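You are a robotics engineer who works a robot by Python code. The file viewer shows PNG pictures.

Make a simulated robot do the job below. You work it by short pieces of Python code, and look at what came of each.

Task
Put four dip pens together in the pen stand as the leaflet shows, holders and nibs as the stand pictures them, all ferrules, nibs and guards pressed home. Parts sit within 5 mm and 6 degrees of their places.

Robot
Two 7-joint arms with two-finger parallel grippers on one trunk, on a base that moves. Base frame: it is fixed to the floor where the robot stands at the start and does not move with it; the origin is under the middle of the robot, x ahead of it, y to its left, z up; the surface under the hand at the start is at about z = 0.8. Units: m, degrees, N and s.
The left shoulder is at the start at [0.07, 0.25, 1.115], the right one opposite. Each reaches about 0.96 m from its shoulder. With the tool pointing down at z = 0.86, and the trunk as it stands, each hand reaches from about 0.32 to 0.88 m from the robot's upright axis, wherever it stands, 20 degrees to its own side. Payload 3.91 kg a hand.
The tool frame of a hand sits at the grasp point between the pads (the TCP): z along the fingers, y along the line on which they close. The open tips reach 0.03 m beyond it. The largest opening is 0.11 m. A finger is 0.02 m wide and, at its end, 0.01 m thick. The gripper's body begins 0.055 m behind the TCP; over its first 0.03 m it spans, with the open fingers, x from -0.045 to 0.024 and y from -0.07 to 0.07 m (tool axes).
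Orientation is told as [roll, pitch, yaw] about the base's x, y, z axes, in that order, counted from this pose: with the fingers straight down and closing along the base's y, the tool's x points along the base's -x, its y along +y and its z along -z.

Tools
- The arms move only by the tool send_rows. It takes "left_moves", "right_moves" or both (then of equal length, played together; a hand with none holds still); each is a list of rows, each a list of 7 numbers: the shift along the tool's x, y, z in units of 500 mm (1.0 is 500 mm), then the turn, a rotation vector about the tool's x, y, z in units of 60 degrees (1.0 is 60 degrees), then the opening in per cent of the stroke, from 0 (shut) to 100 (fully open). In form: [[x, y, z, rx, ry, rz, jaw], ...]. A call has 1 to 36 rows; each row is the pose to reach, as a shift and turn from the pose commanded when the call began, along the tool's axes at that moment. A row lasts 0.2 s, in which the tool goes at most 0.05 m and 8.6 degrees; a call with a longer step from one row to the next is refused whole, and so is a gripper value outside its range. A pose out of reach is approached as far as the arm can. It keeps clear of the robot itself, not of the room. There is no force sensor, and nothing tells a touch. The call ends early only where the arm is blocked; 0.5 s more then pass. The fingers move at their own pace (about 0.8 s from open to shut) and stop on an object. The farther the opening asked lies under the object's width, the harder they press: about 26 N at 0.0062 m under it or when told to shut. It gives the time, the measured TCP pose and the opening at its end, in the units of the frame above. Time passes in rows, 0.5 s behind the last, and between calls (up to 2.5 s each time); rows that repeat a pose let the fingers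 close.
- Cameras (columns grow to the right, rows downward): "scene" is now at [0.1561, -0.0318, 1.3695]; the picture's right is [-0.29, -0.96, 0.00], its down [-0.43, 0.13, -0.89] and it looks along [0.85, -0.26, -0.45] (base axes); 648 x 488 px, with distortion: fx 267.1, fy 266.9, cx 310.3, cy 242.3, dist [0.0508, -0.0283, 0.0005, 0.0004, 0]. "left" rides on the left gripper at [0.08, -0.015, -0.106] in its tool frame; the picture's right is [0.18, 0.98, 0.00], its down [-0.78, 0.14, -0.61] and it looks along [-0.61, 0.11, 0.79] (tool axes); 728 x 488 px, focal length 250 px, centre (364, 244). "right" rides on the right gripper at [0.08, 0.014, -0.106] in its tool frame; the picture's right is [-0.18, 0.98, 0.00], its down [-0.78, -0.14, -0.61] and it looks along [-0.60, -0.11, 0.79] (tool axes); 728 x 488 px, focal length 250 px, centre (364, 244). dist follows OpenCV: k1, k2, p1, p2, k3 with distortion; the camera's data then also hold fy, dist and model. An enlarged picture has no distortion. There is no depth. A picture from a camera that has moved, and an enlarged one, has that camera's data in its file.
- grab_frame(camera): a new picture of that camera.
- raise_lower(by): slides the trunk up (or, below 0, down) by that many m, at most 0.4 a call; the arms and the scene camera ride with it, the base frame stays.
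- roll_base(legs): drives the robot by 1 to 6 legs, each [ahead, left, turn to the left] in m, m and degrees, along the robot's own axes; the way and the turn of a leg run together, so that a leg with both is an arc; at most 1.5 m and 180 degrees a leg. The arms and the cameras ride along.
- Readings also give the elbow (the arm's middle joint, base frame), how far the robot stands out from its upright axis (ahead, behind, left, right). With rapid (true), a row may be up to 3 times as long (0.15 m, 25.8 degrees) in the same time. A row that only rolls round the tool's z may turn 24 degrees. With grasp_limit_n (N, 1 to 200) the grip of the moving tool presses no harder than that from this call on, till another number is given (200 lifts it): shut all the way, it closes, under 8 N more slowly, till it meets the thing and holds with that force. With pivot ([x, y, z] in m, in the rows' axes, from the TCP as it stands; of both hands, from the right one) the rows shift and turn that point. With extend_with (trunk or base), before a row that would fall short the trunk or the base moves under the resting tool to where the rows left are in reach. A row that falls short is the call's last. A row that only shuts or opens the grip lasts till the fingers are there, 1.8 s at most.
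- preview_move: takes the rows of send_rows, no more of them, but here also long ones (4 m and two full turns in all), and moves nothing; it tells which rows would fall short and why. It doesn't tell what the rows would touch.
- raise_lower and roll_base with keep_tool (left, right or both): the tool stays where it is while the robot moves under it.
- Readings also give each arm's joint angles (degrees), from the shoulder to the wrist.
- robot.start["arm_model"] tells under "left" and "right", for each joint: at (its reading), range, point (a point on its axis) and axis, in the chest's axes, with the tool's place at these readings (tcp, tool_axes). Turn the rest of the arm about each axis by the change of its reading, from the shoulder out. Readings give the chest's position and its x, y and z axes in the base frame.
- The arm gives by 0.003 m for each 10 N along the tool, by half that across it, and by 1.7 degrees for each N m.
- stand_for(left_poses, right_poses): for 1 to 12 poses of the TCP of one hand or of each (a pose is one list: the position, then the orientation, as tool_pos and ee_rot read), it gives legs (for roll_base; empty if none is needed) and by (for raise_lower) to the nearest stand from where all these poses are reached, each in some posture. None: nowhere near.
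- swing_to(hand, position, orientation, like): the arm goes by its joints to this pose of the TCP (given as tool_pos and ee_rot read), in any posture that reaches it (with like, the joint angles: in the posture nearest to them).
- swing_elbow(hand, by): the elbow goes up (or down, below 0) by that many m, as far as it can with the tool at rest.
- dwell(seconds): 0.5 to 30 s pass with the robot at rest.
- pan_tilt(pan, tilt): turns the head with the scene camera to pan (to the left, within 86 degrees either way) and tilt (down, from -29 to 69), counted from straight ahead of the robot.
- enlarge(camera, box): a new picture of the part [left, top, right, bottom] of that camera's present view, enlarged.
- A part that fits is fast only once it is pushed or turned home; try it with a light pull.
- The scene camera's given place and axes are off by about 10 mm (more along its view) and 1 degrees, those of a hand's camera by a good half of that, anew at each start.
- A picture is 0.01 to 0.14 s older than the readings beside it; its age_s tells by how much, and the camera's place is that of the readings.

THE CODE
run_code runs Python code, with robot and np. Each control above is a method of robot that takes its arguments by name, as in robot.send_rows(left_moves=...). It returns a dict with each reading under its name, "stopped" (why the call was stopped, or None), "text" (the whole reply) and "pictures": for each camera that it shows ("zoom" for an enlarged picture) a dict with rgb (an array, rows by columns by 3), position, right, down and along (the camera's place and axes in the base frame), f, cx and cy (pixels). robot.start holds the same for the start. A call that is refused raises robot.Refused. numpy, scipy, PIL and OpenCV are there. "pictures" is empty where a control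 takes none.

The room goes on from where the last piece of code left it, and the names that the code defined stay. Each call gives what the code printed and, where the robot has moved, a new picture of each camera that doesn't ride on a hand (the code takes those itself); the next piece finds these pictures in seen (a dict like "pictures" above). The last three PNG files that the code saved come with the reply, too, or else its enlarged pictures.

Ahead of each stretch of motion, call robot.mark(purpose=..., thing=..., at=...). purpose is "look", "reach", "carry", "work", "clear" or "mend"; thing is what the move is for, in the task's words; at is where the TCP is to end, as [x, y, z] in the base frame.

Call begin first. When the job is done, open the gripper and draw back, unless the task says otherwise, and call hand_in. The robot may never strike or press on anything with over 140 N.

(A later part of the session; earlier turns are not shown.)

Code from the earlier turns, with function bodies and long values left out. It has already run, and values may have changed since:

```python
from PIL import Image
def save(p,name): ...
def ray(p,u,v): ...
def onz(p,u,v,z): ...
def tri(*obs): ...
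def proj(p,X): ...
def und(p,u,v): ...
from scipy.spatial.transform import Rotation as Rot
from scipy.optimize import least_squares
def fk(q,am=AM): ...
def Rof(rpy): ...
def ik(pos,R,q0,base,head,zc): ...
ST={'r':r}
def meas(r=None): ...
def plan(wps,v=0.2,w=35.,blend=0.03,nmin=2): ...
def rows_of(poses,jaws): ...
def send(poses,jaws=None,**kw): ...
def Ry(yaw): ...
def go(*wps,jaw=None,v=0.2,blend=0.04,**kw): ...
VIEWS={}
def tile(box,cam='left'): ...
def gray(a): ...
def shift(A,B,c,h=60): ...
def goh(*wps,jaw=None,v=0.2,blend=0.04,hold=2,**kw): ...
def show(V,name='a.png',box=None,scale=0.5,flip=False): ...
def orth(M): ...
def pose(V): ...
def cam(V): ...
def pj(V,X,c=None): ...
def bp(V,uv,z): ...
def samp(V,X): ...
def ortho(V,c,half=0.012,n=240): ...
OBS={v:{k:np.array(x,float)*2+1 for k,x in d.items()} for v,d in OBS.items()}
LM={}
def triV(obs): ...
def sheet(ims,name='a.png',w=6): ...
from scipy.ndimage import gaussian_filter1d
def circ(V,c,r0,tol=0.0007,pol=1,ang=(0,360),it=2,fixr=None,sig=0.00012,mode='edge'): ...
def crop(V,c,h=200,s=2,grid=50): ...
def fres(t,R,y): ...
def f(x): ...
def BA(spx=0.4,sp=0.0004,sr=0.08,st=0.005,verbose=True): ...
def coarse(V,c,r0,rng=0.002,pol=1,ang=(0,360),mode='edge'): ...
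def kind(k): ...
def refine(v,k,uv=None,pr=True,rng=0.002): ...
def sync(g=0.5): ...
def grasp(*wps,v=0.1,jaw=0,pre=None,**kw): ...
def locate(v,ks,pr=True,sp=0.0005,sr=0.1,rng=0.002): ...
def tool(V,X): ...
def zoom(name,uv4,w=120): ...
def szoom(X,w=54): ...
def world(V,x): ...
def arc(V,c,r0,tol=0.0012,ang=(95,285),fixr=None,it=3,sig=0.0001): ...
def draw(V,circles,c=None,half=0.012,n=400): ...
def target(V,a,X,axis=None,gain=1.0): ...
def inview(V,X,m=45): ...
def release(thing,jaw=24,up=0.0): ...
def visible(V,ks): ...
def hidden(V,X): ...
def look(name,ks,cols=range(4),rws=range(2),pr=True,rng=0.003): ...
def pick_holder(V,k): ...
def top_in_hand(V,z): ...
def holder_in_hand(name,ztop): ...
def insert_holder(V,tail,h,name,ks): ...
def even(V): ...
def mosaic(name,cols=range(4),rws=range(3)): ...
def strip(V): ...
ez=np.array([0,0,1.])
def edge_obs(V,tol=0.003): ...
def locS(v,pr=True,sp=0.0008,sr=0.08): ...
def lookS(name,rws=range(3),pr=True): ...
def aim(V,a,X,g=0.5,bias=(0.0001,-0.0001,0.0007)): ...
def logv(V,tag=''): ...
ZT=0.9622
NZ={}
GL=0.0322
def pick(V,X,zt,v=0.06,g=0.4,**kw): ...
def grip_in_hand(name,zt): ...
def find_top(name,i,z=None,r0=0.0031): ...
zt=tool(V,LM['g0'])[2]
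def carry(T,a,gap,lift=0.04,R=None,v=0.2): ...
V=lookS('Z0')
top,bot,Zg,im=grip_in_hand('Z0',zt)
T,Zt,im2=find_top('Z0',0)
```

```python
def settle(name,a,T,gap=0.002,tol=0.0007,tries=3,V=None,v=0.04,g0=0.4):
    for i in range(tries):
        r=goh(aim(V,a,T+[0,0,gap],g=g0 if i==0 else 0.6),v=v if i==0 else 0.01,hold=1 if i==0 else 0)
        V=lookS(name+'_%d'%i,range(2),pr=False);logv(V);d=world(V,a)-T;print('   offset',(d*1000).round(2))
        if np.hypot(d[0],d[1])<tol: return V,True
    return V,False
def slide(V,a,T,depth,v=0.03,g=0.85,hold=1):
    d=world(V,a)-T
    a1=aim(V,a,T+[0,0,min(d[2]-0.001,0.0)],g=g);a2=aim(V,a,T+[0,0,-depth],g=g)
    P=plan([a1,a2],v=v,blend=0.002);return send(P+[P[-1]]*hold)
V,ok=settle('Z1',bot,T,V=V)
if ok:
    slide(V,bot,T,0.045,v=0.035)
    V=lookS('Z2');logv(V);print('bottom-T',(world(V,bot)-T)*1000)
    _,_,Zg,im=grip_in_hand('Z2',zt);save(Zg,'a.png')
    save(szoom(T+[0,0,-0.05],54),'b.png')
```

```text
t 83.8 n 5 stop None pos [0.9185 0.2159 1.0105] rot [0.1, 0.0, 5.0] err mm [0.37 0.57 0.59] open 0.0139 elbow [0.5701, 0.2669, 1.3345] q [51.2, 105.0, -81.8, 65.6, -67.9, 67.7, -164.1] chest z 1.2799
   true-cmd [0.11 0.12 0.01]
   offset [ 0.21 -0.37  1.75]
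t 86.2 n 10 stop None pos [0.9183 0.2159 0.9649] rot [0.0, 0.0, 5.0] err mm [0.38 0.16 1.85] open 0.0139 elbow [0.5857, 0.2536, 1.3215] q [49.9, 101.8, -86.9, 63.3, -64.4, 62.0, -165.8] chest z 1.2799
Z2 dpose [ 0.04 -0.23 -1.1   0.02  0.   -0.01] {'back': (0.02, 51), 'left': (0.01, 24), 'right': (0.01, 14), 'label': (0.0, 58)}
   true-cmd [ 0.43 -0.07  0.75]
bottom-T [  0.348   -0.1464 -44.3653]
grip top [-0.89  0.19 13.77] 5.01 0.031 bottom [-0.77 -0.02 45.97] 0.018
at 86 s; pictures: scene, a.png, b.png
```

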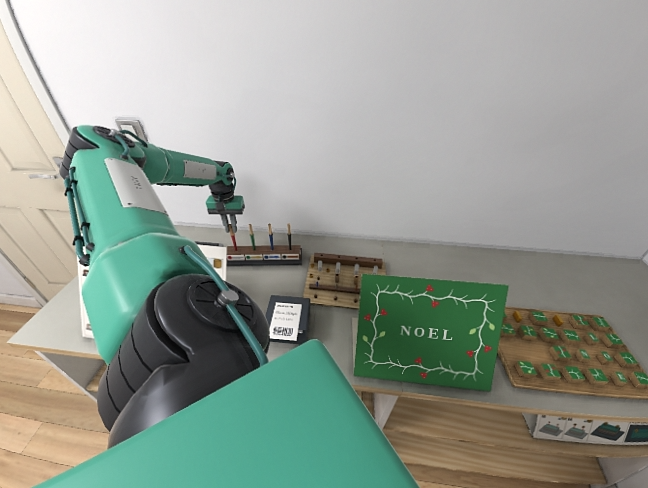

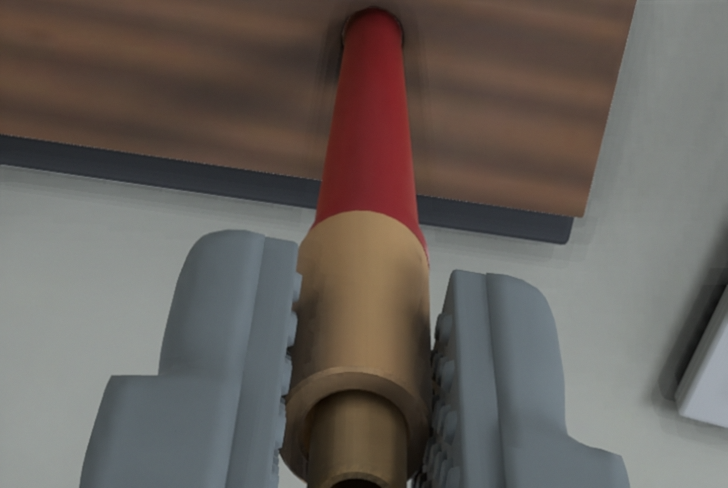

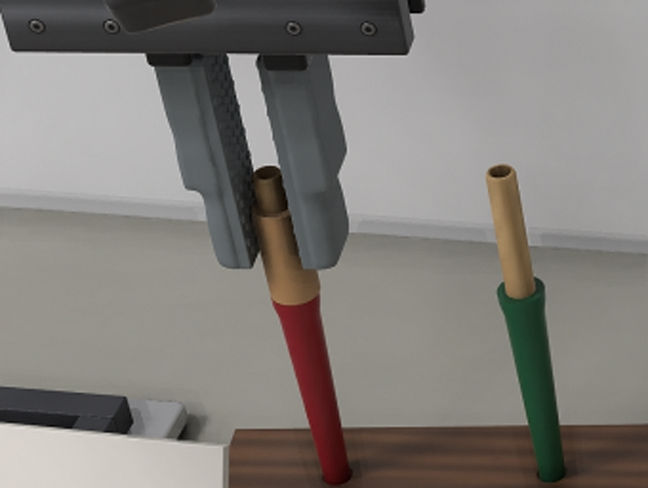

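```python
def to_tray(X,z,thing,zend,R=None,jaw=None,rise=None,v=0.2):
    robot.mark(purpose='reach',thing=thing,at=[float(X[0]),float(X[1]),float(zend)])
    p=ST['cp'].copy();R0_=ST['cR'];R=R0_ if R is None else R
    zr=rise or 1.012
    m=np.array([0.865,p[1]+0.4*(X[1]-p[1]),zr-0.005])
    Rm=Rot.from_rotvec(0.45*Rot.from_matrix(R@R0_.T).as_rotvec()).as_matrix()@R0_
    P=plan([((p[0],p[1],zr),R0_),(m,Rm),((X[0],X[1],z+0.03),R),((X[0],X[1],z),R)],v=v,blend=0.022)
    P+=[P[-1]]*2
    j=[ST['jaw'] if (jaw is None or i<len(P)//3) else jaw for i in range(len(P))]
    return send(P,j)
def do_grip(i,ks,nth):
    col=['red','green','blue','black'][i];g='g%d'%i
    to_tray(LM[g],0.885,nth+' cork grip',0.8535)
    V=look('g%da'%i,ks+[g],rws=range(3));logv(V)
    pick(V,LM[g],0.013)
    V=look('g%db'%i,ks,rws=range(3));logv(V)
    zt=tool(V,LM[g])[2]
    top,bot,Zg,im=grip_in_hand('g%db'%i,zt)
    assert abs(ST['r']['left_opening']-0.0139)<0.001
    h=LM['h%d'%i];robot.mark(purpose='carry',thing=nth+' cork grip onto the %s holder'%col,at=[h[0],h[1],0.963])
    carry(np.array([h[0],h[1],ZT]),bot,0.023)
    V=lookS('g%dc'%i);logv(V)
    top,bot,Zg,im=grip_in_hand('g%dc'%i,zt)
    T,Zt,im2=find_top('g%dc'%i,i);LM['T%d'%i]=T
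    print('bottom-T',(world(V,bot)-T)*1000);sheet([im,im2],'a.png',2)
    assert np.hypot(*(T-h)[:2])<0.003 and abs(bot[1])<0.0004 and abs(bot[0]-top[0])<0.0008
    V,ok=settle('g%dd'%i,bot,T,V=V)
    assert ok
    slide(V,bot,T,0.045,v=0.035)
    V=lookS('g%de'%i);logv(V);print('bottom-T',(world(V,bot)-T)*1000)
    _,_,Zg,im=grip_in_hand('g%de'%i,zt);save(Zg,'b.png')
    save(szoom(T+[0,0,-0.05],70),'c.png')
release('first cork grip',jaw=26)
do_grip(1,['g2','g3','r1','r2','r3','r0'],'second')
```

```text
t 86.8 n 1 stop None pos [0.9176 0.2161 0.9628] rot [0.1, 0.1, 5.0] err mm [-0.32  0.36 -0.25] open 0.0289 elbow [0.5851, 0.2563, 1.3183] q [49.9, 101.7, -86.9, 63.2, -64.4, 62.1, -165.8] chest z 1.2798
t 90.7 n 19 stop None pos [ 0.8302 -0.1702  0.8852] rot [0.1, 0.0, 5.0] err mm [-0.4  -2.42  0.2 ] open 0.0289 elbow [0.6559, 0.1328, 1.2139] q [51.1, 76.2, -72.8, 86.1, -97.8, 68.7, -111.1] chest z 1.2812
g1a dpose [-0.21  0.91  0.45  0.03  0.1  -0.  ] res px {'g2': 0.05, 'g3': 0.11, 'r3': 0.11, 'g1': 0.07}
   true-cmd [-0.61 -1.51  0.65]
t 92.4 n 6 stop None pos [ 0.8316 -0.1688  0.8541] rot [0.1, 0.1, 5.0] err mm [ 0.79 -1.65  1.19] open 0.0138 elbow [0.6602, 0.1238, 1.2034] q [48.9, 74.1, -73.6, 82.9, -98.2, 65.6, -112.1] chest z 1.2812
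g1b dpose [ 0.46  1.13 -0.69  0.09 -0.01  0.  ] res px {'g2': 0.04, 'g3': 0.05}
   true-cmd [ 1.25 -0.53  0.5 ]
grip top [ 1.3  -0.01 12.82] 4.87 0.001 bottom [ 1.78  0.06 45.02] 0.122
t 95.9 n 17 stop None pos [0.9293 0.1483 1.0291] rot [0.1, 0.1, 5.0] err mm [ 1.05 -0.31 -0.42] open 0.0138 elbow [0.5855, 0.2528, 1.3254] q [49.6, 102.3, -71.6, 69.1, -74.4, 73.3, -155.2] chest z 1.2748
g1c dpose [-0.06 -0.2   0.33 -0.04  0.07 -0.03] {'back': (0.12, 44), 'left': (-0.01, 24), 'right': (-0.08, 21), 'label': (0.07, 58)}
   true-cmd [ 0.98 -0.51 -0.09]
grip top [ 1.31 -0.01 12.82] 4.88 0.014 bottom [ 1.32 -0.05 45.02] 0.001
T1 [0.9264 0.1481 0.9622] lean [-0.15 -0.28] r 3.09 0.021
bottom-T [ 1.3581 -0.1528 22.2094]
t 97.1 n 5 stop None pos [0.9273 0.1488 1.0085] rot [0.1, 0.1, 5.0] err mm [-0.12  0.28 -0.34] open 0.0138 elbow [0.5887, 0.2474, 1.3204] q [48.7, 101.7, -73.8, 69.1, -73.3, 70.3, -155.4] chest z 1.2748
   true-cmd [-0.35  0.02  0.45]
   offset [-0.8   0.29  2.07]
t 97.9 n 2 stop None pos [0.9273 0.1472 1.0105] rot [0.1, 0.1, 5.0] err mm [-0.75 -1.08  1.83] open 0.0138 elbow [0.5857, 0.2497, 1.3196] q [48.7, 101.5, -73.7, 68.9, -73.4, 70.5, -155.4] chest z 1.2748
   true-cmd [-0.18 -0.46  0.69]
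   offset [-0.   -0.4   2.14]
t 100.0 n 10 stop None pos [0.9272 0.1494 0.9633] rot [0.0, 0.0, 5.0] err mm [-0.8   0.77  1.77] open 0.0138 elbow [0.5978, 0.2405, 1.3055] q [46.5, 98.7, -77.7, 66.6, -70.7, 64.6, -156.8] chest z 1.2741
g1e dpose [ 1.03 -0.87 -0.19 -0.02  0.03 -0.03] {'back': (0.04, 49), 'left': (-0.0, 24), 'right': (-0.02, 20), 'label': (0.02, 58)}
   true-cmd [ 0.22 -0.09  1.58]
bottom-T [  0.4656   0.2294 -44.1126]
grip top [-0.69 -1.79 12.82] 4.82 0.043 bottom [-1.1  -1.72 45.02] 0.175
at 100 s; pictures: scene, a.png, b.png, c.png
```

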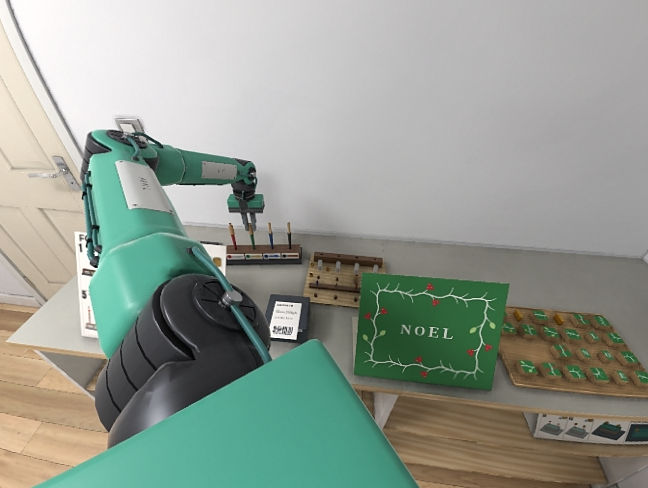

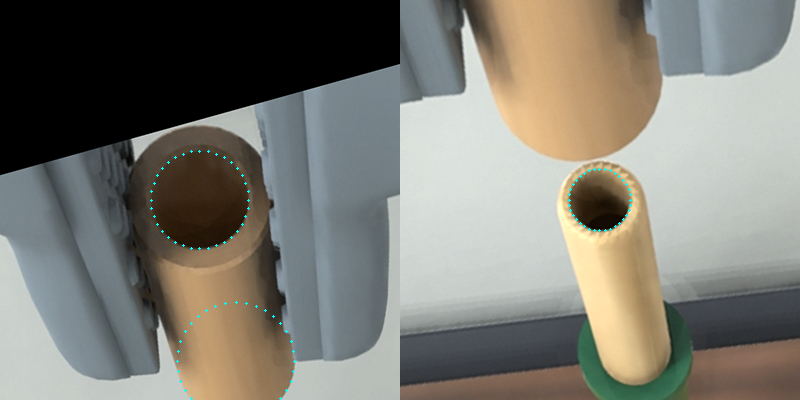

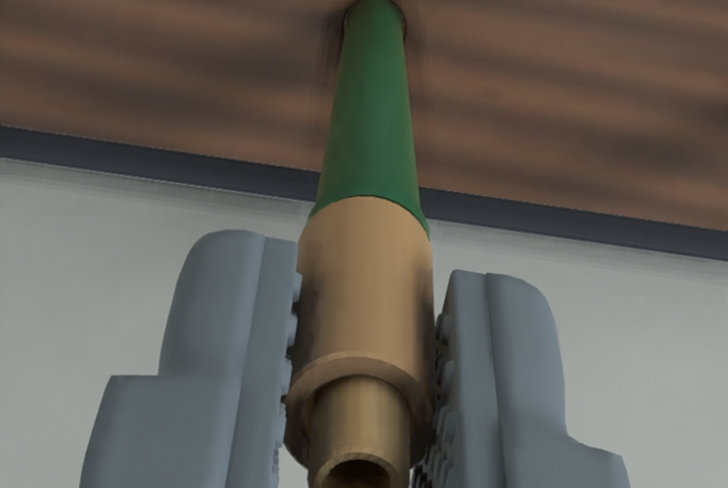

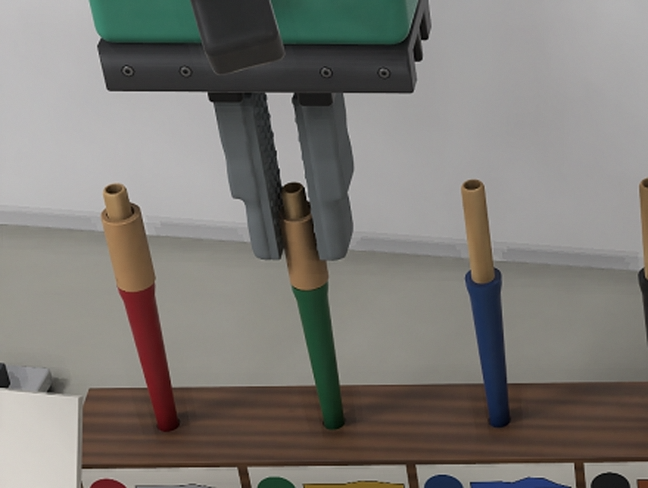

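```python
BA_keep={v:OBS[v] for v in OBS}
tu=LM['g0']-LM['g3'];tu[2]=0;tu/=np.linalg.norm(tu);tv=np.cross(tu,ez)
TC=np.mean([LM['g%d'%i] for i in range(4)],axis=0);TC[2]=0
print(TC,tu,tv,np.degrees(np.arctan2(tv[1],tv[0])))
VX=VIEWS['X'];VD=VIEWS['D'];VO=VIEWS['O'];VC=VIEWS['C']
def tc(X): return np.array([(X-TC)@tu,(X-TC)@tv,X[2]])
print('nib rack corner back-left',tc(triV([(VX,(1640,626)),(VD,(2232,262))])),tc(triV([(VX,(1678,530)),(VC,(1728,436))])))
for k in ('r0','r2','f0','f1','f2','f3'): print(k,tc(LM[k]))
def stripT(V,z,v0,v1,res=0.00022):
    su=np.arange(0.16,-0.16,-res);sv=np.arange(v1,v0,-res)
    return np.clip(samp(V,TC+z*ez+sv[:,None,None]*tv+su[None,:,None]*tu)*1.3,0,255).astype(np.uint8)
Image.fromarray(np.vstack([stripT(VIEWS[v],0.8205,-0.06,-0.02) for v in ('C','X','g1a','Y')])).save('a.png')
Image.fromarray(np.vstack([stripT(VIEWS[v],0.8381,0.075,0.115) for v in ('C','J','T','X')])).save('b.png')
show(VIEWS['g1b'],'c.png')
```

```text
[ 0.8294 -0.2003  0.    ] [0.0379 0.9993 0.    ] [ 0.9993 -0.0379  0.    ] -2.1733537507591976
nib rack corner back-left [ 0.1249 -0.0325  0.8184] [ 0.1301 -0.0456  0.7984]
r0 [0.0974 0.0951 0.8382]
r2 [-0.0325  0.095   0.8379]
f0 [0.1272 0.0604 0.8183]
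f1 [0.1241 0.0086 0.8182]
f2 [0.0682 0.0435 0.8182]
f3 [-0.0502 -0.067   0.8182]
at 100 s; pictures: a.png, b.png, c.png
```

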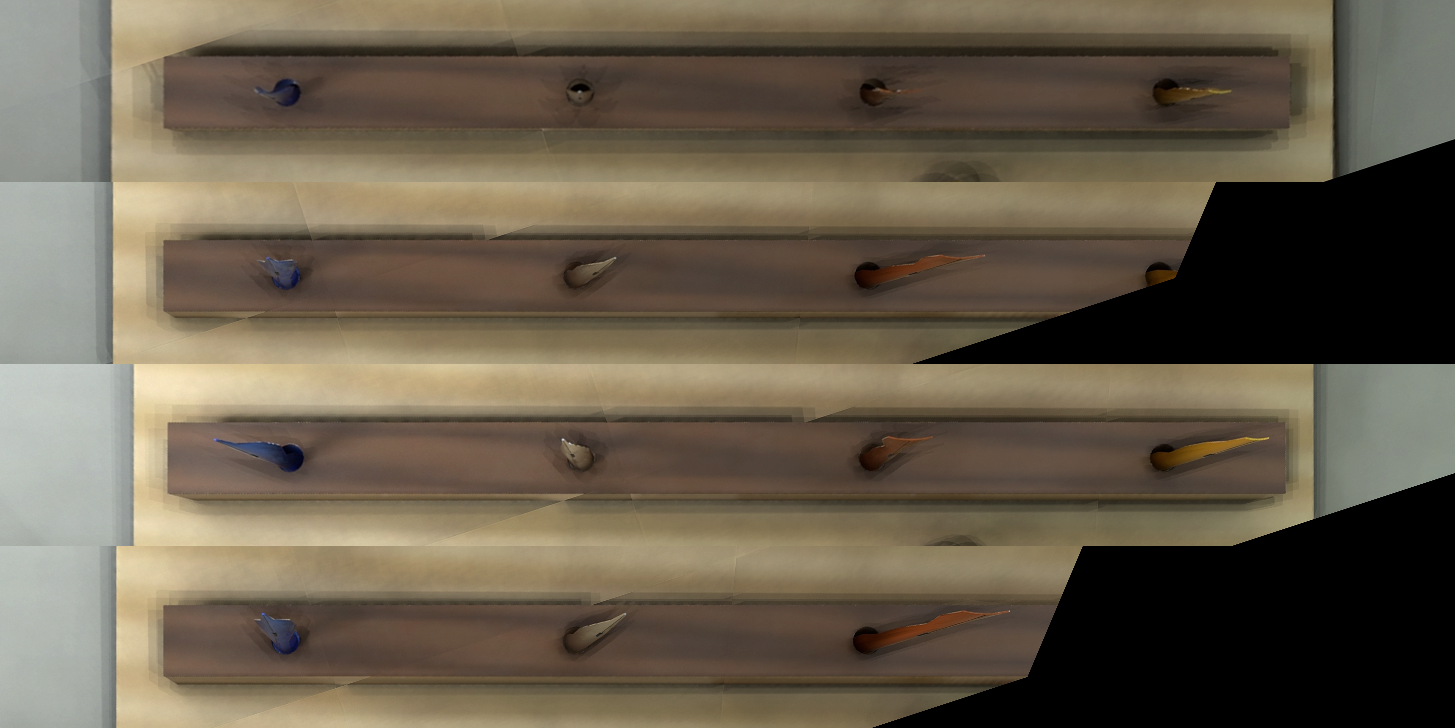

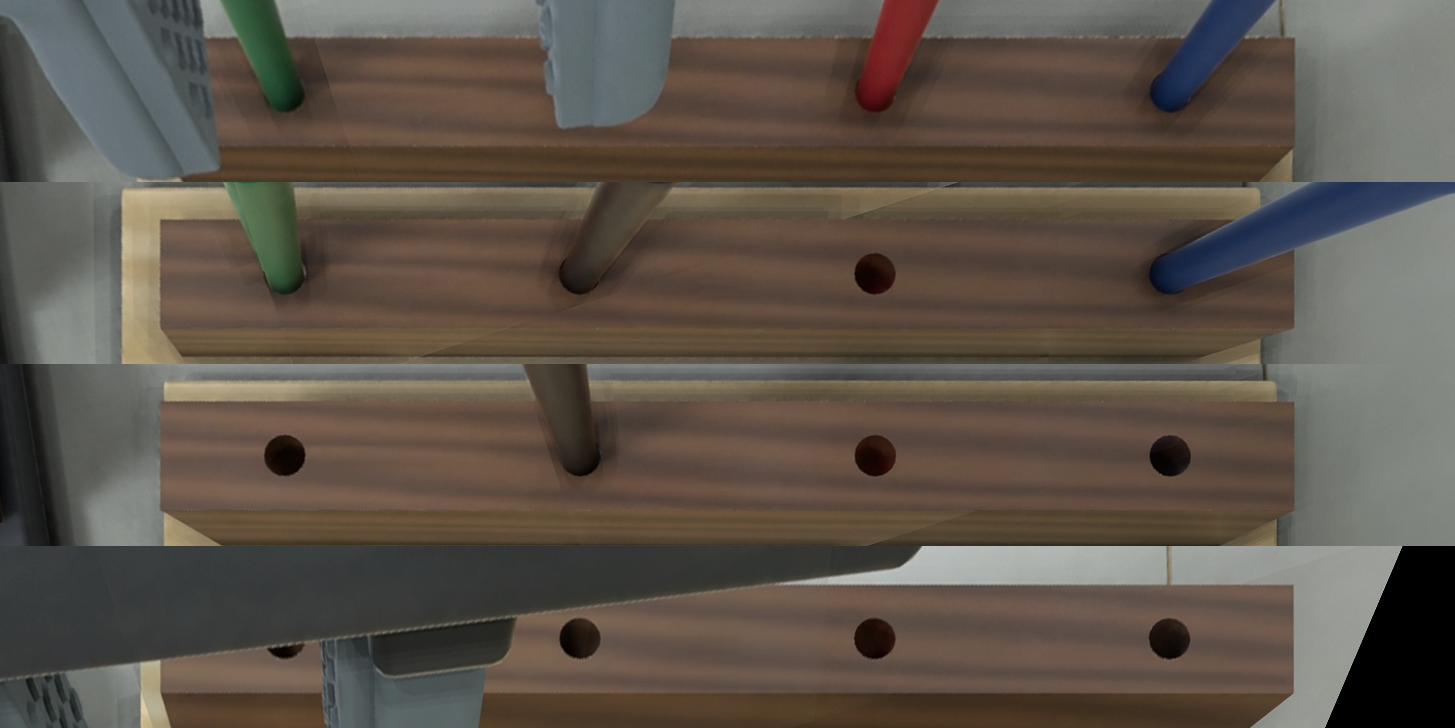

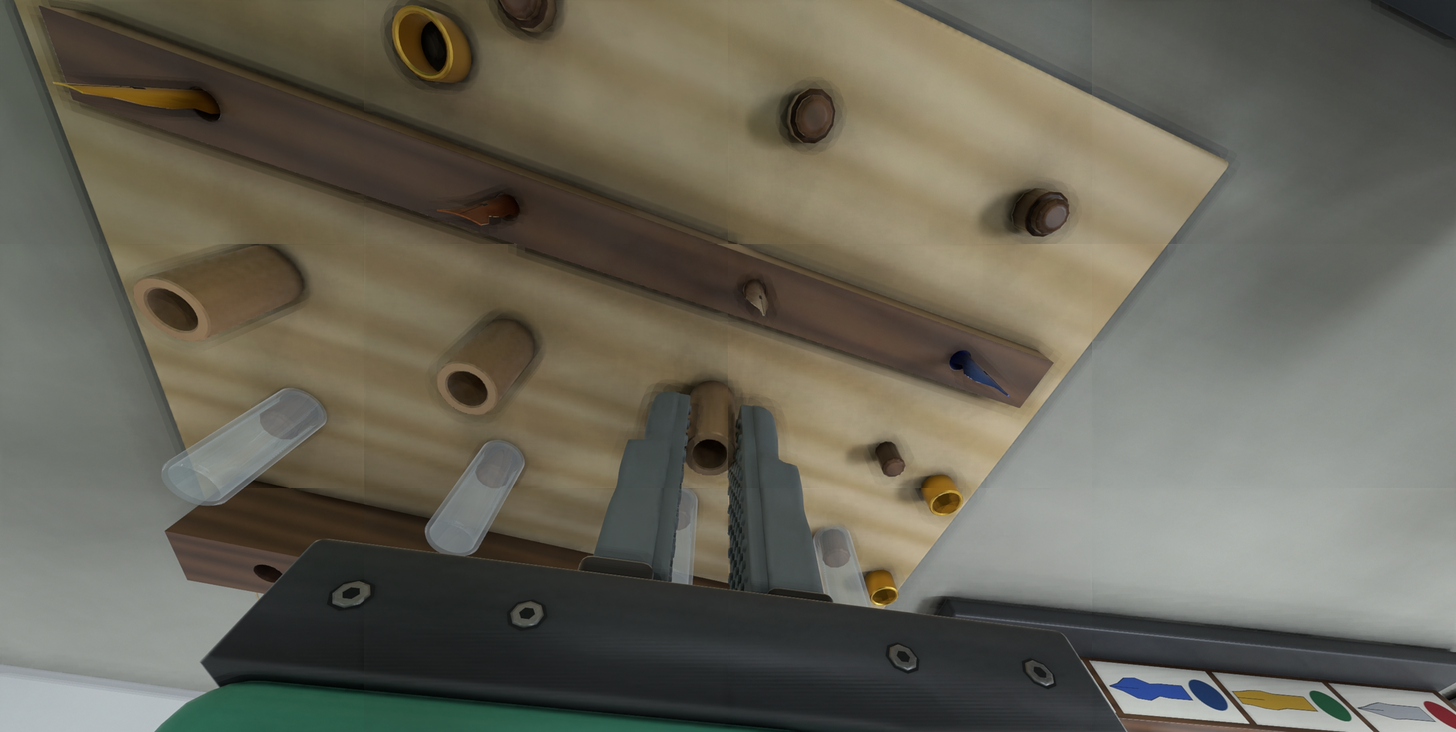

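```python
TE={'nb':dict(n=tv,t=tu,d=-0.0321,rng=(-0.12,0.12),z=0.8183,pol=1,N=50),
    'nf':dict(n=-tv,t=tu,d=0.0480,rng=(-0.12,0.12),z=0.8183,pol=1,N=50),
    'nl':dict(n=tu,t=tv,d=0.1248,rng=(-0.046,-0.034),z=0.8183,pol=1,N=14),
    'nr':dict(n=-tu,t=tv,d=0.1248,rng=(-0.046,-0.034),z=0.8183,pol=1,N=14),
    'hf':dict(n=-tv,t=tu,d=-0.0828,rng=(-0.12,0.12),z=0.8381,pol=1,N=40),
    'tl':dict(n=tu,t=tv,d=0.140,rng=(-0.09,0.07),z=0.8083,pol=-1,N=30),
    'tr':dict(n=-tu,t=tv,d=0.140,rng=(-0.09,0.07),z=0.8083,pol=-1,N=30),
    'tf':dict(n=-tv,t=tu,d=0.105,rng=(-0.13,0.13),z=0.8083,pol=-1,N=40)}
def tedge(V,tol=0.003):
    out={}
    for k,E in TE.items():
        ts=np.linspace(*E['rng'],E['N']);step=4e-5;ds=np.arange(-tol-0.0008,tol+0.0008,step)
        X0=TC+E['z']*ez+E['d']*E['n']+ts[:,None]*E['t']
        C,R=cam(V)
        ok=np.array([(x-C)@R[:,2]>0.03 and inview(V,x,25) and not hidden(V,x) for x in X0])
        if ok.sum()<4: continue
        X0=X0[ok];I=np.mean([samp(V,X0[:,None,:]+ds[None,:,None]*E['n']+o*E['t']) for o in (-0.0006,-0.0003,0,0.0003,0.0006)],axis=0)
        F=(I[...,1]-I[...,2])/(I.sum(-1)+30)
        G=E['pol']*gaussian_filter1d(F,5,axis=1,order=1)
        j=np.argmax(np.where(np.abs(ds)<=tol,G,-1e9),1);g=G[np.arange(len(j)),j];m=g>0.0012
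        if m.sum()>=4: out[k]=(pj(V,X0+ds[j][:,None]*E['n'])[m],ds[j][m])
    return out
tvs=['C','D','E','J','O','P','S','T','X','Y','g1a','g1b']
for tol in (0.009,0.002,0.001):
    O={v:tedge(VIEWS[v],tol) for v in tvs}
    for k,E in TE.items():
        vs=[v for v in tvs if k in O[v]]
        def f(x): return np.r_[np.concatenate([((bp(VIEWS[v],O[v][k][0],E['z']+x[1]*1e-3)-TC)@E['n']-E['d'])*1000-x[0] for v in vs]),x[1]*0.3]
        s=least_squares(f,[np.median(np.concatenate([O[v][k][1] for v in vs]))*1000,0],loss='cauchy',f_scale=0.15)
        E['d']+=s.x[0]*1e-3;E['z']+=s.x[1]*1e-3
        if tol==0.001: print(k,round(E['d'],5),round(E['z'],5),{v:round(float(np.median(O[v][k][1]))*1000,2) for v in vs})
Image.new('RGB',(8,8)).save('a.png')
```

```text
nb -0.03201 0.81795 {'C': 0.08, 'D': -0.04, 'E': -0.04, 'O': 0.0, 'P': 0.0, 'S': 0.0, 'T': -0.04, 'X': 0.0, 'Y': -0.08, 'g1a': 0.0, 'g1b': -0.04}
nf 0.04792 0.81797 {'C': -0.1, 'D': 0.0, 'E': 0.04, 'O': 0.0, 'P': 0.0, 'X': -0.04, 'Y': 0.04, 'g1a': 0.0, 'g1b': 0.0}
nl 0.12483 0.81779 {'D': -0.04, 'E': 0.04, 'O': -0.12, 'P': 0.0, 'S': -0.08, 'T': 0.08, 'g1b': 0.08}
nr 0.12508 0.8177 {'C': 0.0, 'g1a': 0.04, 'g1b': -0.04}
hf -0.08306 0.83766 {'C': 0.04, 'D': -0.04, 'E': -0.04, 'J': 0.0, 'O': 0.0, 'P': 0.0, 'S': 0.0, 'T': 0.0, 'X': -0.04, 'g1a': 0.06}
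tl 0.14008 0.80718 {'C': 0.08, 'D': 0.0, 'E': -0.04, 'J': 0.0, 'O': -0.04, 'P': 0.0, 'S': -0.04, 'T': 0.0, 'X': -0.08, 'Y': 0.08, 'g1a': 0.0, 'g1b': 0.04}
tr 0.14051 0.80643 {'C': 0.16, 'D': 0.56, 'E': 0.06, 'O': -0.04, 'P': -0.16, 'S': -0.12, 'T': -0.12, 'X': 0.24, 'g1a': -0.04, 'g1b': 0.04}
tf 0.10523 0.80608 {'C': 0.0, 'X': -0.08, 'Y': 0.12, 'g1a': 0.02, 'g1b': -0.04}
at 100 s; pictures: a.png
```

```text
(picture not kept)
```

```python
def locT(v,pr=True,sp=0.0008,sr=0.08):
    V=VIEWS[v];V['p'],V['R']=V['tp'].copy(),V['tR'].copy();x=np.zeros(6)
    for tol in (0.003,0.0008):
        o=tedge(V,tol)
        def f(x):
            V['p'],V['R']=V['tp']+x[:3]*1e-3,Rot.from_rotvec(np.radians(x[3:])).as_matrix()@V['tR']
            res=[x[:3]*1e-3/sp,x[3:]/sr]
            for k,(uv,_) in o.items():
                E=TE[k];res.append(((bp(V,uv,E['z'])-TC)@E['n']-E['d'])/(0.0004 if k=='tr' else 0.0002))
            return np.concatenate(res)
        def rho(z):
            r=np.vstack([np.log1p(z),1/(1+z),-1/(1+z)**2]);r[0,:6]=z[:6];r[1,:6]=1;r[2,:6]=0;return r
        x=least_squares(f,x,loss='soft_l1').x if tol>0.001 else x
        s=least_squares(f,x,loss=rho);x=s.x;f(x)
    if pr:
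        i=6;d={}
        for k,(uv,_) in o.items(): e=s.fun[i:i+len(uv)]*0.2;i+=len(uv);d[k]=(float(np.median(e).round(2)),int((np.abs(e)<0.25).sum()))
        print(v,'dpose',x.round(2),d)
    return V
for v in ('X','Y','g1a','g1b'):
    p=VIEWS[v]['p'].copy();locT(v);print(((VIEWS[v]['p']-p)*1000).round(2))
def lookT(name,rws=range(3),pr=True):
    mosaic(name,range(4),rws);return locT(name,pr=pr)
def do_grip(i,nth):
    col=['red','green','blue','black'][i];g='g%d'%i
    to_tray(LM[g],0.885,nth+' cork grip',0.8535)
    V=lookT('g%da'%i);logv(V);refine('g%da'%i,g)
    pick(V,LM[g],0.013)
    V=lookT('g%db'%i);logv(V)
    zt=tool(V,LM[g])[2]
    top,bot,Zg,im=grip_in_hand('g%db'%i,zt)
    assert abs(ST['r']['left_opening']-0.0139)<0.001
    h=LM['h%d'%i];robot.mark(purpose='carry',thing=nth+' cork grip onto the %s holder'%col,at=[h[0],h[1],0.963])
    carry(np.array([h[0],h[1],ZT]),top+[0,0,GL],0.023)
    V=lookS('g%dc'%i);logv(V)
    top,bot,Zg,im=grip_in_hand('g%dc'%i,zt)
    T,Zt,im2=find_top('g%dc'%i,i);LM['T%d'%i]=T
    print('bottom-T',(world(V,bot)-T)*1000);sheet([im,im2],'a.png',2)
    assert np.hypot(*(T-h)[:2])<0.003 and abs(bot[1])<0.0004 and abs(bot[0]-top[0])<0.0008
    V,ok=settle('g%dd'%i,bot,T,V=V,tol=0.0008)
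    assert ok
    slide(V,bot,T,0.0445,v=0.035)
    V=lookS('g%de'%i);logv(V);print('bottom-T',(world(V,bot)-T)*1000)
    save(zoom('g%de'%i,(1425,790)),'b.png')
    save(szoom(T+[0,0,-0.05],70),'c.png')
release('second cork grip',jaw=26)
do_grip(2,'third')
```

```text
X dpose [ 0.86 -0.02  0.67 -0.02 -0.01  0.03] {'nb': (-0.0, 44), 'nf': (-0.04, 39), 'hf': (-0.0, 26), 'tl': (0.0, 18), 'tr': (0.03, 6), 'tf': (-0.01, 5)}
[-0.03  0.1   0.01]
Y dpose [-0.03 -0.67 -0.72 -0.   -0.02 -0.01] {'nb': (-0.0, 25), 'nf': (-0.0, 38), 'tl': (-0.0, 19), 'tf': (0.02, 4)}
[ 0.06 -0.02  0.03]
g1a dpose [-0.26  0.87  0.45  0.03  0.04 -0.  ] {'nb': (-0.01, 39), 'nf': (0.0, 50), 'nr': (0.04, 14), 'hf': (-0.0, 16), 'tl': (0.0, 28), 'tr': (-0.03, 22), 'tf': (-0.03, 16)}
[-0.06 -0.04  0.  ]
g1b dpose [ 0.49  1.07 -0.72  0.1   0.01 -0.  ] {'nb': (-0.0, 37), 'nf': (-0.0, 50), 'nl': (0.0, 3), 'nr': (-0.01, 14), 'tl': (0.0, 27), 'tr': (0.02, 21), 'tf': (-0.04, 13)}
[ 0.03 -0.06 -0.03]
t 100.8 n 1 stop None pos [0.9261 0.1492 0.962 ] rot [0.0, 0.1, 5.0] err mm [-1.9   0.57  0.47] open 0.0288 elbow [0.5996, 0.24, 1.3066] q [46.5, 98.7, -77.8, 66.8, -70.7, 64.6, -156.8] chest z 1.2752
t 104.6 n 19 stop None pos [ 0.8294 -0.2347  0.8867] rot [0.1, 0.1, 5.0] err mm [ 1.27 -1.98  1.7 ] open 0.0288 elbow [0.6688, 0.0846, 1.1755] q [50.9, 68.1, -66.1, 82.1, -102.1, 75.4, -108.5] chest z 1.2755
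g2a dpose [-0.06  0.03  0.01 -0.02 -0.   -0.05] {'nb': (0.0, 41), 'nf': (0.03, 50), 'nl': (-0.13, 8), 'nr': (0.01, 14), 'hf': (-0.03, 5), 'tl': (0.06, 26), 'tr': (-0.0, 22), 'tf': (-0.04, 25)}
   true-cmd [ 1.21 -1.95  1.71]
g2a g2 [-0.01 -0.06] r 4.84 e 0.017
t 106.4 n 6 stop None pos [ 0.8276 -0.2328  0.8532] rot [0.1, 0.2, 4.9] err mm [-0.01 -0.91  0.74] open 0.014 elbow [0.6658, 0.0804, 1.1635] q [48.7, 66.2, -66.9, 79.5, -102.9, 72.2, -109.2] chest z 1.2755
g2b dpose [ 0.86 -0.81  0.41 -0.06 -0.01  0.08] {'nb': (-0.0, 35), 'nf': (0.04, 50), 'nl': (-0.15, 11), 'nr': (0.0, 14), 'tl': (0.09, 24), 'tr': (0.01, 23), 'tf': (-0.08, 23)}
   true-cmd [ 0.84 -1.72  1.15]
grip top [-0.39 -0.05 13.04] 4.9 0.017 bottom [-0.46  0.17 45.24] 0.022
t 109.8 n 17 stop None pos [0.9353 0.0808 1.0309] rot [0.1, 0.2, 4.9] err mm [ 1.17 -0.33  1.16] open 0.014 elbow [0.6041, 0.2329, 1.3056] q [47.9, 97.6, -64.1, 71.5, -79.8, 76.7, -147.2] chest z 1.2741
g2c dpose [-0.57 -0.58 -0.3   0.    0.09  0.1 ] {'back': (0.1, 48), 'left': (-0.03, 20), 'right': (-0.02, 24), 'label': (0.05, 58)}
   true-cmd [ 0.6  -0.91  0.86]
grip top [-0.38 -0.04 13.04] 4.9 0.017 bottom [-0.41  0.15 45.24] 0.003
T2 [0.935  0.0808 0.9622] lean [ 0.41 -0.2 ] r 3.09 0.019
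bottom-T [-0.1457 -0.342  23.1611]
t 111.0 n 5 stop None pos [0.9332 0.0798 1.0079] rot [0.1, 0.2, 4.9] err mm [-1.38 -1.19 -0.78] open 0.014 elbow [0.6074, 0.226, 1.2999] q [46.5, 96.8, -65.8, 70.9, -79.0, 73.7, -147.5] chest z 1.2741
   true-cmd [ 0.02 -0.68 -0.94]
   offset [-0.22 -0.25  0.3 ]
t 113.2 n 10 stop None pos [0.9343 0.0808 0.9635] rot [0.1, 0.2, 4.9] err mm [-0.49 -0.35 -0.13] open 0.014 elbow [0.6154, 0.2172, 1.2907] q [43.9, 94.4, -68.7, 68.9, -77.4, 68.3, -148.4] chest z 1.2741
g2e dpose [ 0.72 -0.1  -0.08 -0.03  0.01  0.1 ] {'back': (0.03, 49), 'left': (-0.03, 19), 'right': (0.0, 24), 'label': (0.01, 58)}
   true-cmd [ 0.23 -0.45 -0.21]
bottom-T [  0.2007   0.1094 -44.0194]
at 113 s; pictures: scene, a.png, b.png, c.png
```

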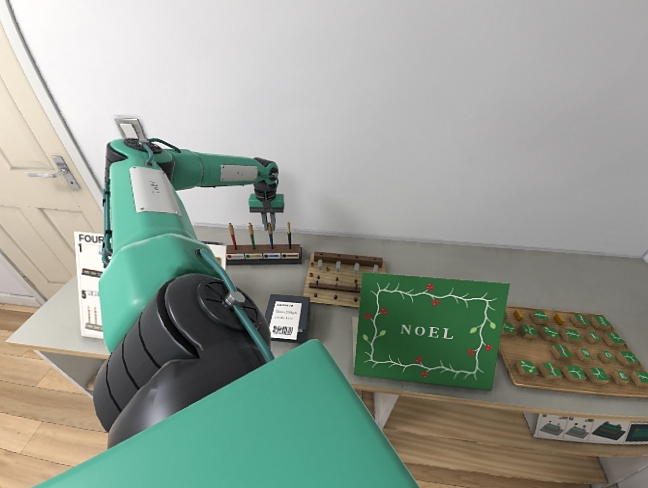

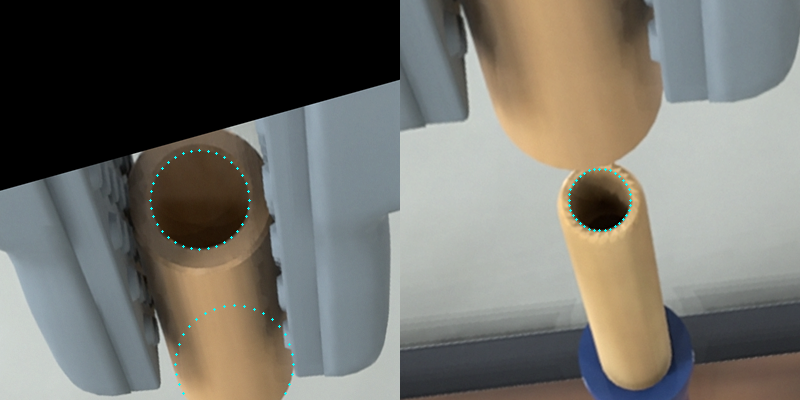

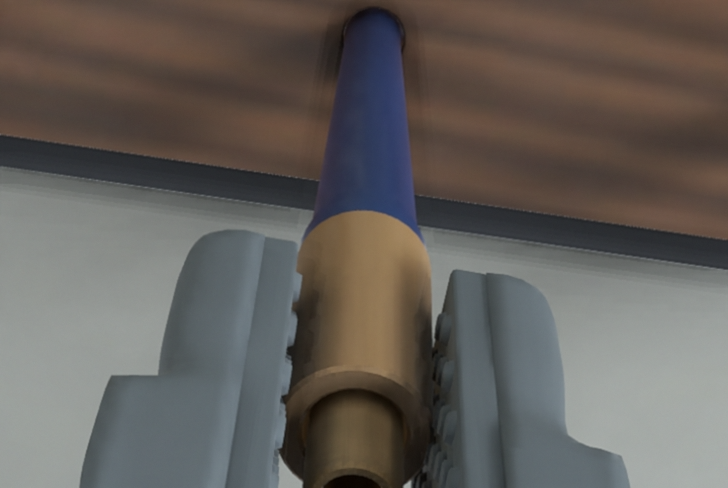

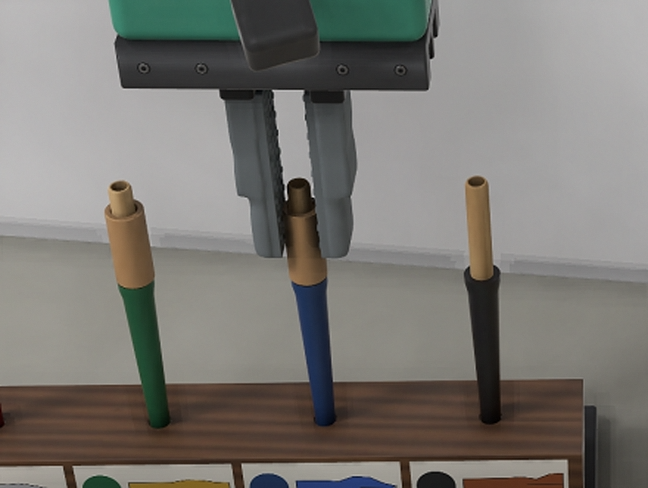

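```python
release('third cork grip',jaw=26)
do_grip(3,'fourth')
```

```text
t 113.7 n 1 stop None pos [0.935  0.0792 0.9633] rot [0.1, 0.3, 4.9] err mm [ 0.21 -1.95 -0.33] open 0.0286 elbow [0.615, 0.2195, 1.2884] q [43.9, 94.2, -68.6, 68.7, -77.4, 68.5, -148.4] chest z 1.2741
t 117.6 n 19 stop None pos [ 0.8272 -0.2985  0.8863] rot [0.1, 0.2, 4.9] err mm [ 1.52 -0.84  1.3 ] open 0.0286 elbow [0.6731, 0.034, 1.1579] q [55.0, 59.6, -66.8, 75.8, -104.6, 78.6, -106.9] chest z 1.2757
g3a dpose [-0.03 -1.36 -0.61 -0.11  0.03  0.05] {'nb': (0.01, 40), 'nf': (0.04, 50), 'nr': (0.05, 14), 'tl': (0.03, 22), 'tr': (-0.04, 23), 'tf': (-0.05, 34)}
   true-cmd [ 1.49 -2.21  0.69]
g3a g3 [0.11 0.12] r 4.88 e 0.019
t 119.3 n 6 stop None pos [ 0.8257 -0.297   0.8532] rot [0.2, -0.2, 5.0] err mm [ 0.63 -0.3   0.37] open 0.0138 elbow [0.6677, 0.0272, 1.1445] q [52.8, 58.3, -67.5, 73.9, -105.8, 75.3, -107.3] chest z 1.2757
g3b dpose [-0.03 -0.39  0.37 -0.16 -0.01 -0.08] {'nb': (0.01, 36), 'nf': (0.01, 50), 'nr': (0.08, 14), 'tl': (0.03, 15), 'tr': (-0.05, 29), 'tf': (-0.07, 27)}
   true-cmd [ 0.6  -0.69  0.75]
grip top [-0.17  0.03 13.05] 4.88 0.01 bottom [ 0.58  0.1  45.25] 0.141
t 122.8 n 17 stop None pos [0.9426 0.0124 1.0304] rot [0.0, 0.2, 5.1] err mm [ 0.16 -1.19  0.65] open 0.0138 elbow [0.6254, 0.2058, 1.2759] q [52.5, 90.5, -61.3, 70.9, -86.7, 81.8, -140.8] chest z 1.2752
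g3c dpose [ 1.51 -0.23 -0.98  0.09  0.   -0.09] {'back': (0.07, 50), 'left': (-0.02, 19), 'right': (-0.01, 24), 'label': (0.04, 58)}
   true-cmd [ 1.66 -1.43 -0.33]
grip top [-0.16  0.02 13.05] 4.89 0.001 bottom [ 0.06 -0.03 45.25] 0.014
T3 [0.9428 0.0134 0.9622] lean [ 0.14 -0.14] r 3.09 0.022
bottom-T [ 1.0481 -1.2105 21.9664]
t 123.9 n 5 stop None pos [0.9428 0.0132 1.009 ] rot [0.0, 0.2, 5.1] err mm [ 0.47 -0.81 -0.16] open 0.0138 elbow [0.6268, 0.2015, 1.2714] q [50.8, 90.0, -62.6, 70.3, -85.9, 78.8, -141.1] chest z 1.2752
   true-cmd [ 1.65 -0.79 -1.35]
   offset [ 0.92 -0.21  0.37]
t 124.8 n 2 stop None pos [0.9418 0.0142 1.0104] rot [0.0, 0.2, 5.1] err mm [-0.23  0.26  0.42] open 0.0138 elbow [0.6261, 0.2033, 1.2699] q [50.7, 90.3, -62.5, 70.7, -85.8, 78.9, -141.0] chest z 1.2752
   true-cmd [ 0.78  0.04 -0.2 ]
   offset [-0.26  0.55  2.33]
t 127.3 n 10 stop None pos [0.9434 0.0135 0.9628] rot [0.0, 0.2, 5.1] err mm [ 1.01  0.08 -0.22] open 0.0132 elbow [0.6332, 0.1931, 1.2623] q [47.2, 88.1, -64.7, 68.5, -84.6, 73.2, -141.8] chest z 1.2752
g3e dpose [ 0.28  0.02 -0.39  0.05 -0.03 -0.08] {'back': (0.0, 53), 'left': (0.05, 16), 'right': (-0.01, 24), 'label': (-0.0, 58)}
   true-cmd [ 1.29  0.1  -0.61]
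bottom-T [  0.6499   0.109  -45.044 ]
at 127 s; pictures: scene, a.png, b.png, c.png
```

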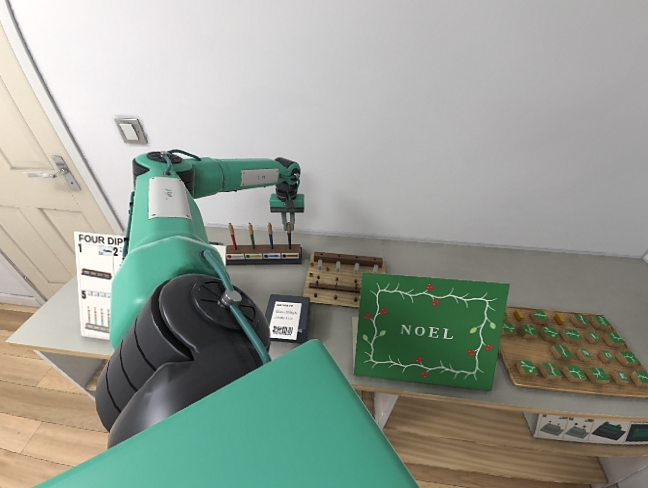

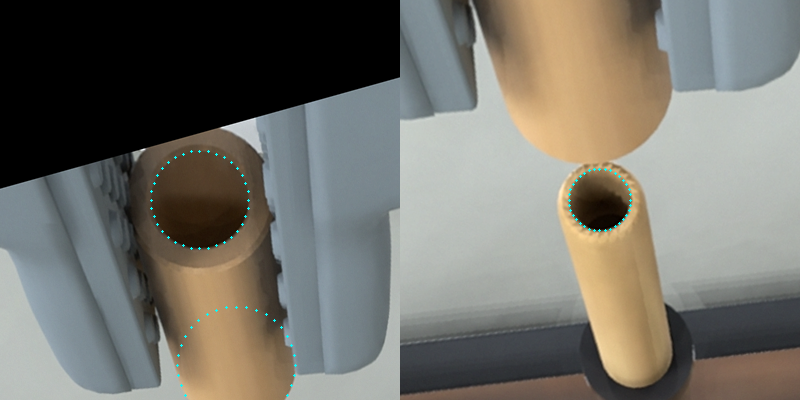

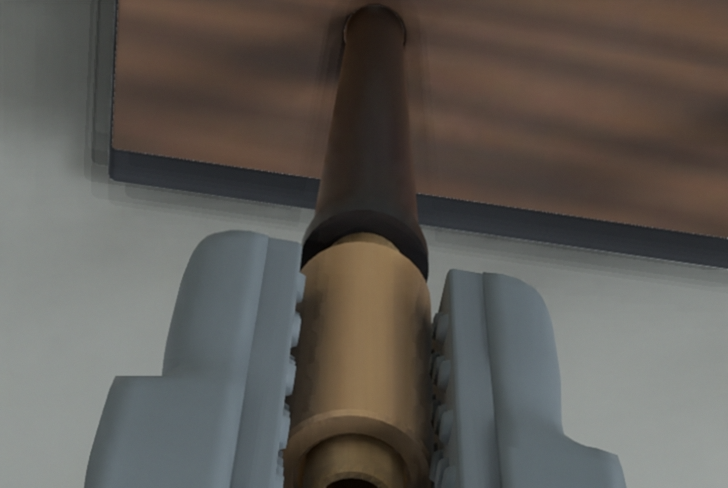

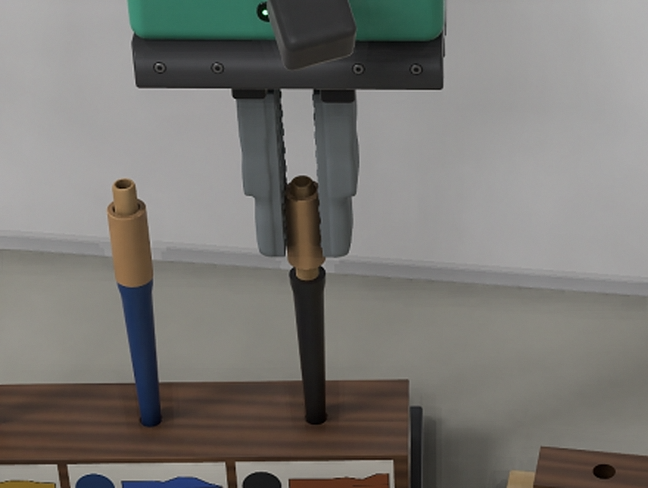

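```python
Zg=zoom('g3e',(1425,790));T=LM['T3']
for z in (0.036,0.038,0.040):
    cb,rb,e=arc(Zg,world(Zg,[0,0,z]),0.00746,tol=0.0015,ang=(120,270),fixr=0.00746);print(z,tool(Zg,cb)*1000,e)
robot.mark(purpose='mend',thing='fourth cork grip down to the shoulder',at=[T[0],T[1],0.956])
r=goh((ST['cp']+[-0.0003,0,-0.0075],ST['cR']),v=0.02,hold=1)
V=lookS('g3f');logv(V);print(V['p'])
save(zoom('g3f',(1425,790)),'b.png');save(szoom(T+[0,0,-0.05],70),'c.png')
```

```text
0.036 [ 0.495  -0.0918 36.0013] 0.017011313936044825
0.038 [-0.4754  0.0451 37.9987] 0.022609023935089123
0.04 [-1.5986  0.19   39.9956] 0.021930111890537507
t 128.4 n 4 stop None pos [0.9418 0.012  0.9573] rot [0.0, 0.2, 5.1] err mm [-0.29 -1.42  1.78] open 0.0132 elbow [0.6347, 0.1903, 1.2595] q [46.7, 87.8, -65.0, 68.4, -84.5, 72.5, -141.6] chest z 1.2752
g3f dpose [ 0.63  0.13 -1.1   0.   -0.04 -0.09] {'back': (0.0, 34), 'left': (-0.01, 17), 'right': (0.01, 24), 'label': (0.0, 58)}
   true-cmd [ 0.34 -1.29  0.68]
[0.9424 0.0121 0.9562]
at 128 s; pictures: scene, b.png, c.png
```

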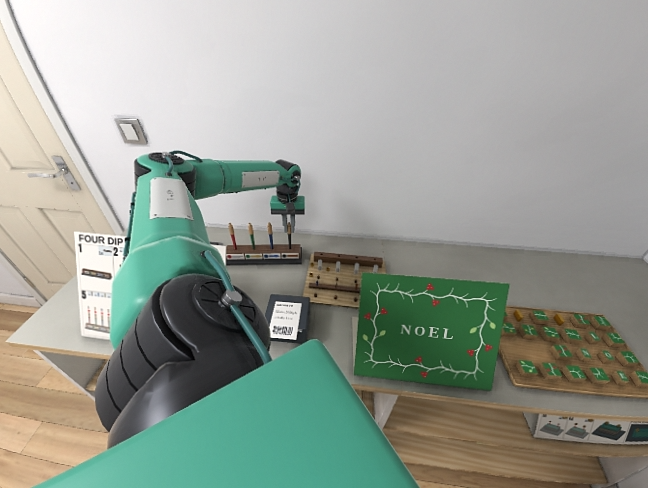

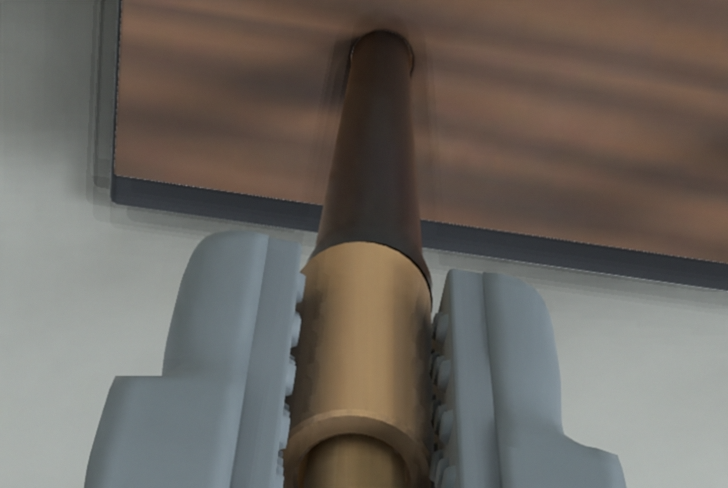

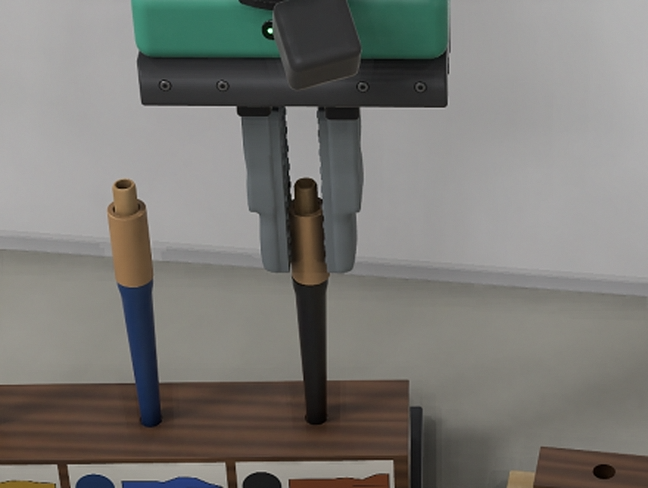

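```python
def tw(u,v,z): return TC+u*tu+v*tv+z*ez
ims=[draw(VIEWS[v],[(LM[k],0.0058)],half=0.03,n=360) for v,k in [('g1a','f3'),('g2a','f3'),('g2b','f3'),('g3b','f3'),('g1a','f1'),('J','f1'),('J','f0'),('J','f2')]]
sheet(ims,'a.png',4)
Image.fromarray(np.vstack([stripT(VIEWS[v],0.8083,-0.11,0.09,res=0.00025) for v in ('g2a',)])).save('b.png')
```

```text
at 128 s; pictures: a.png, b.png
```

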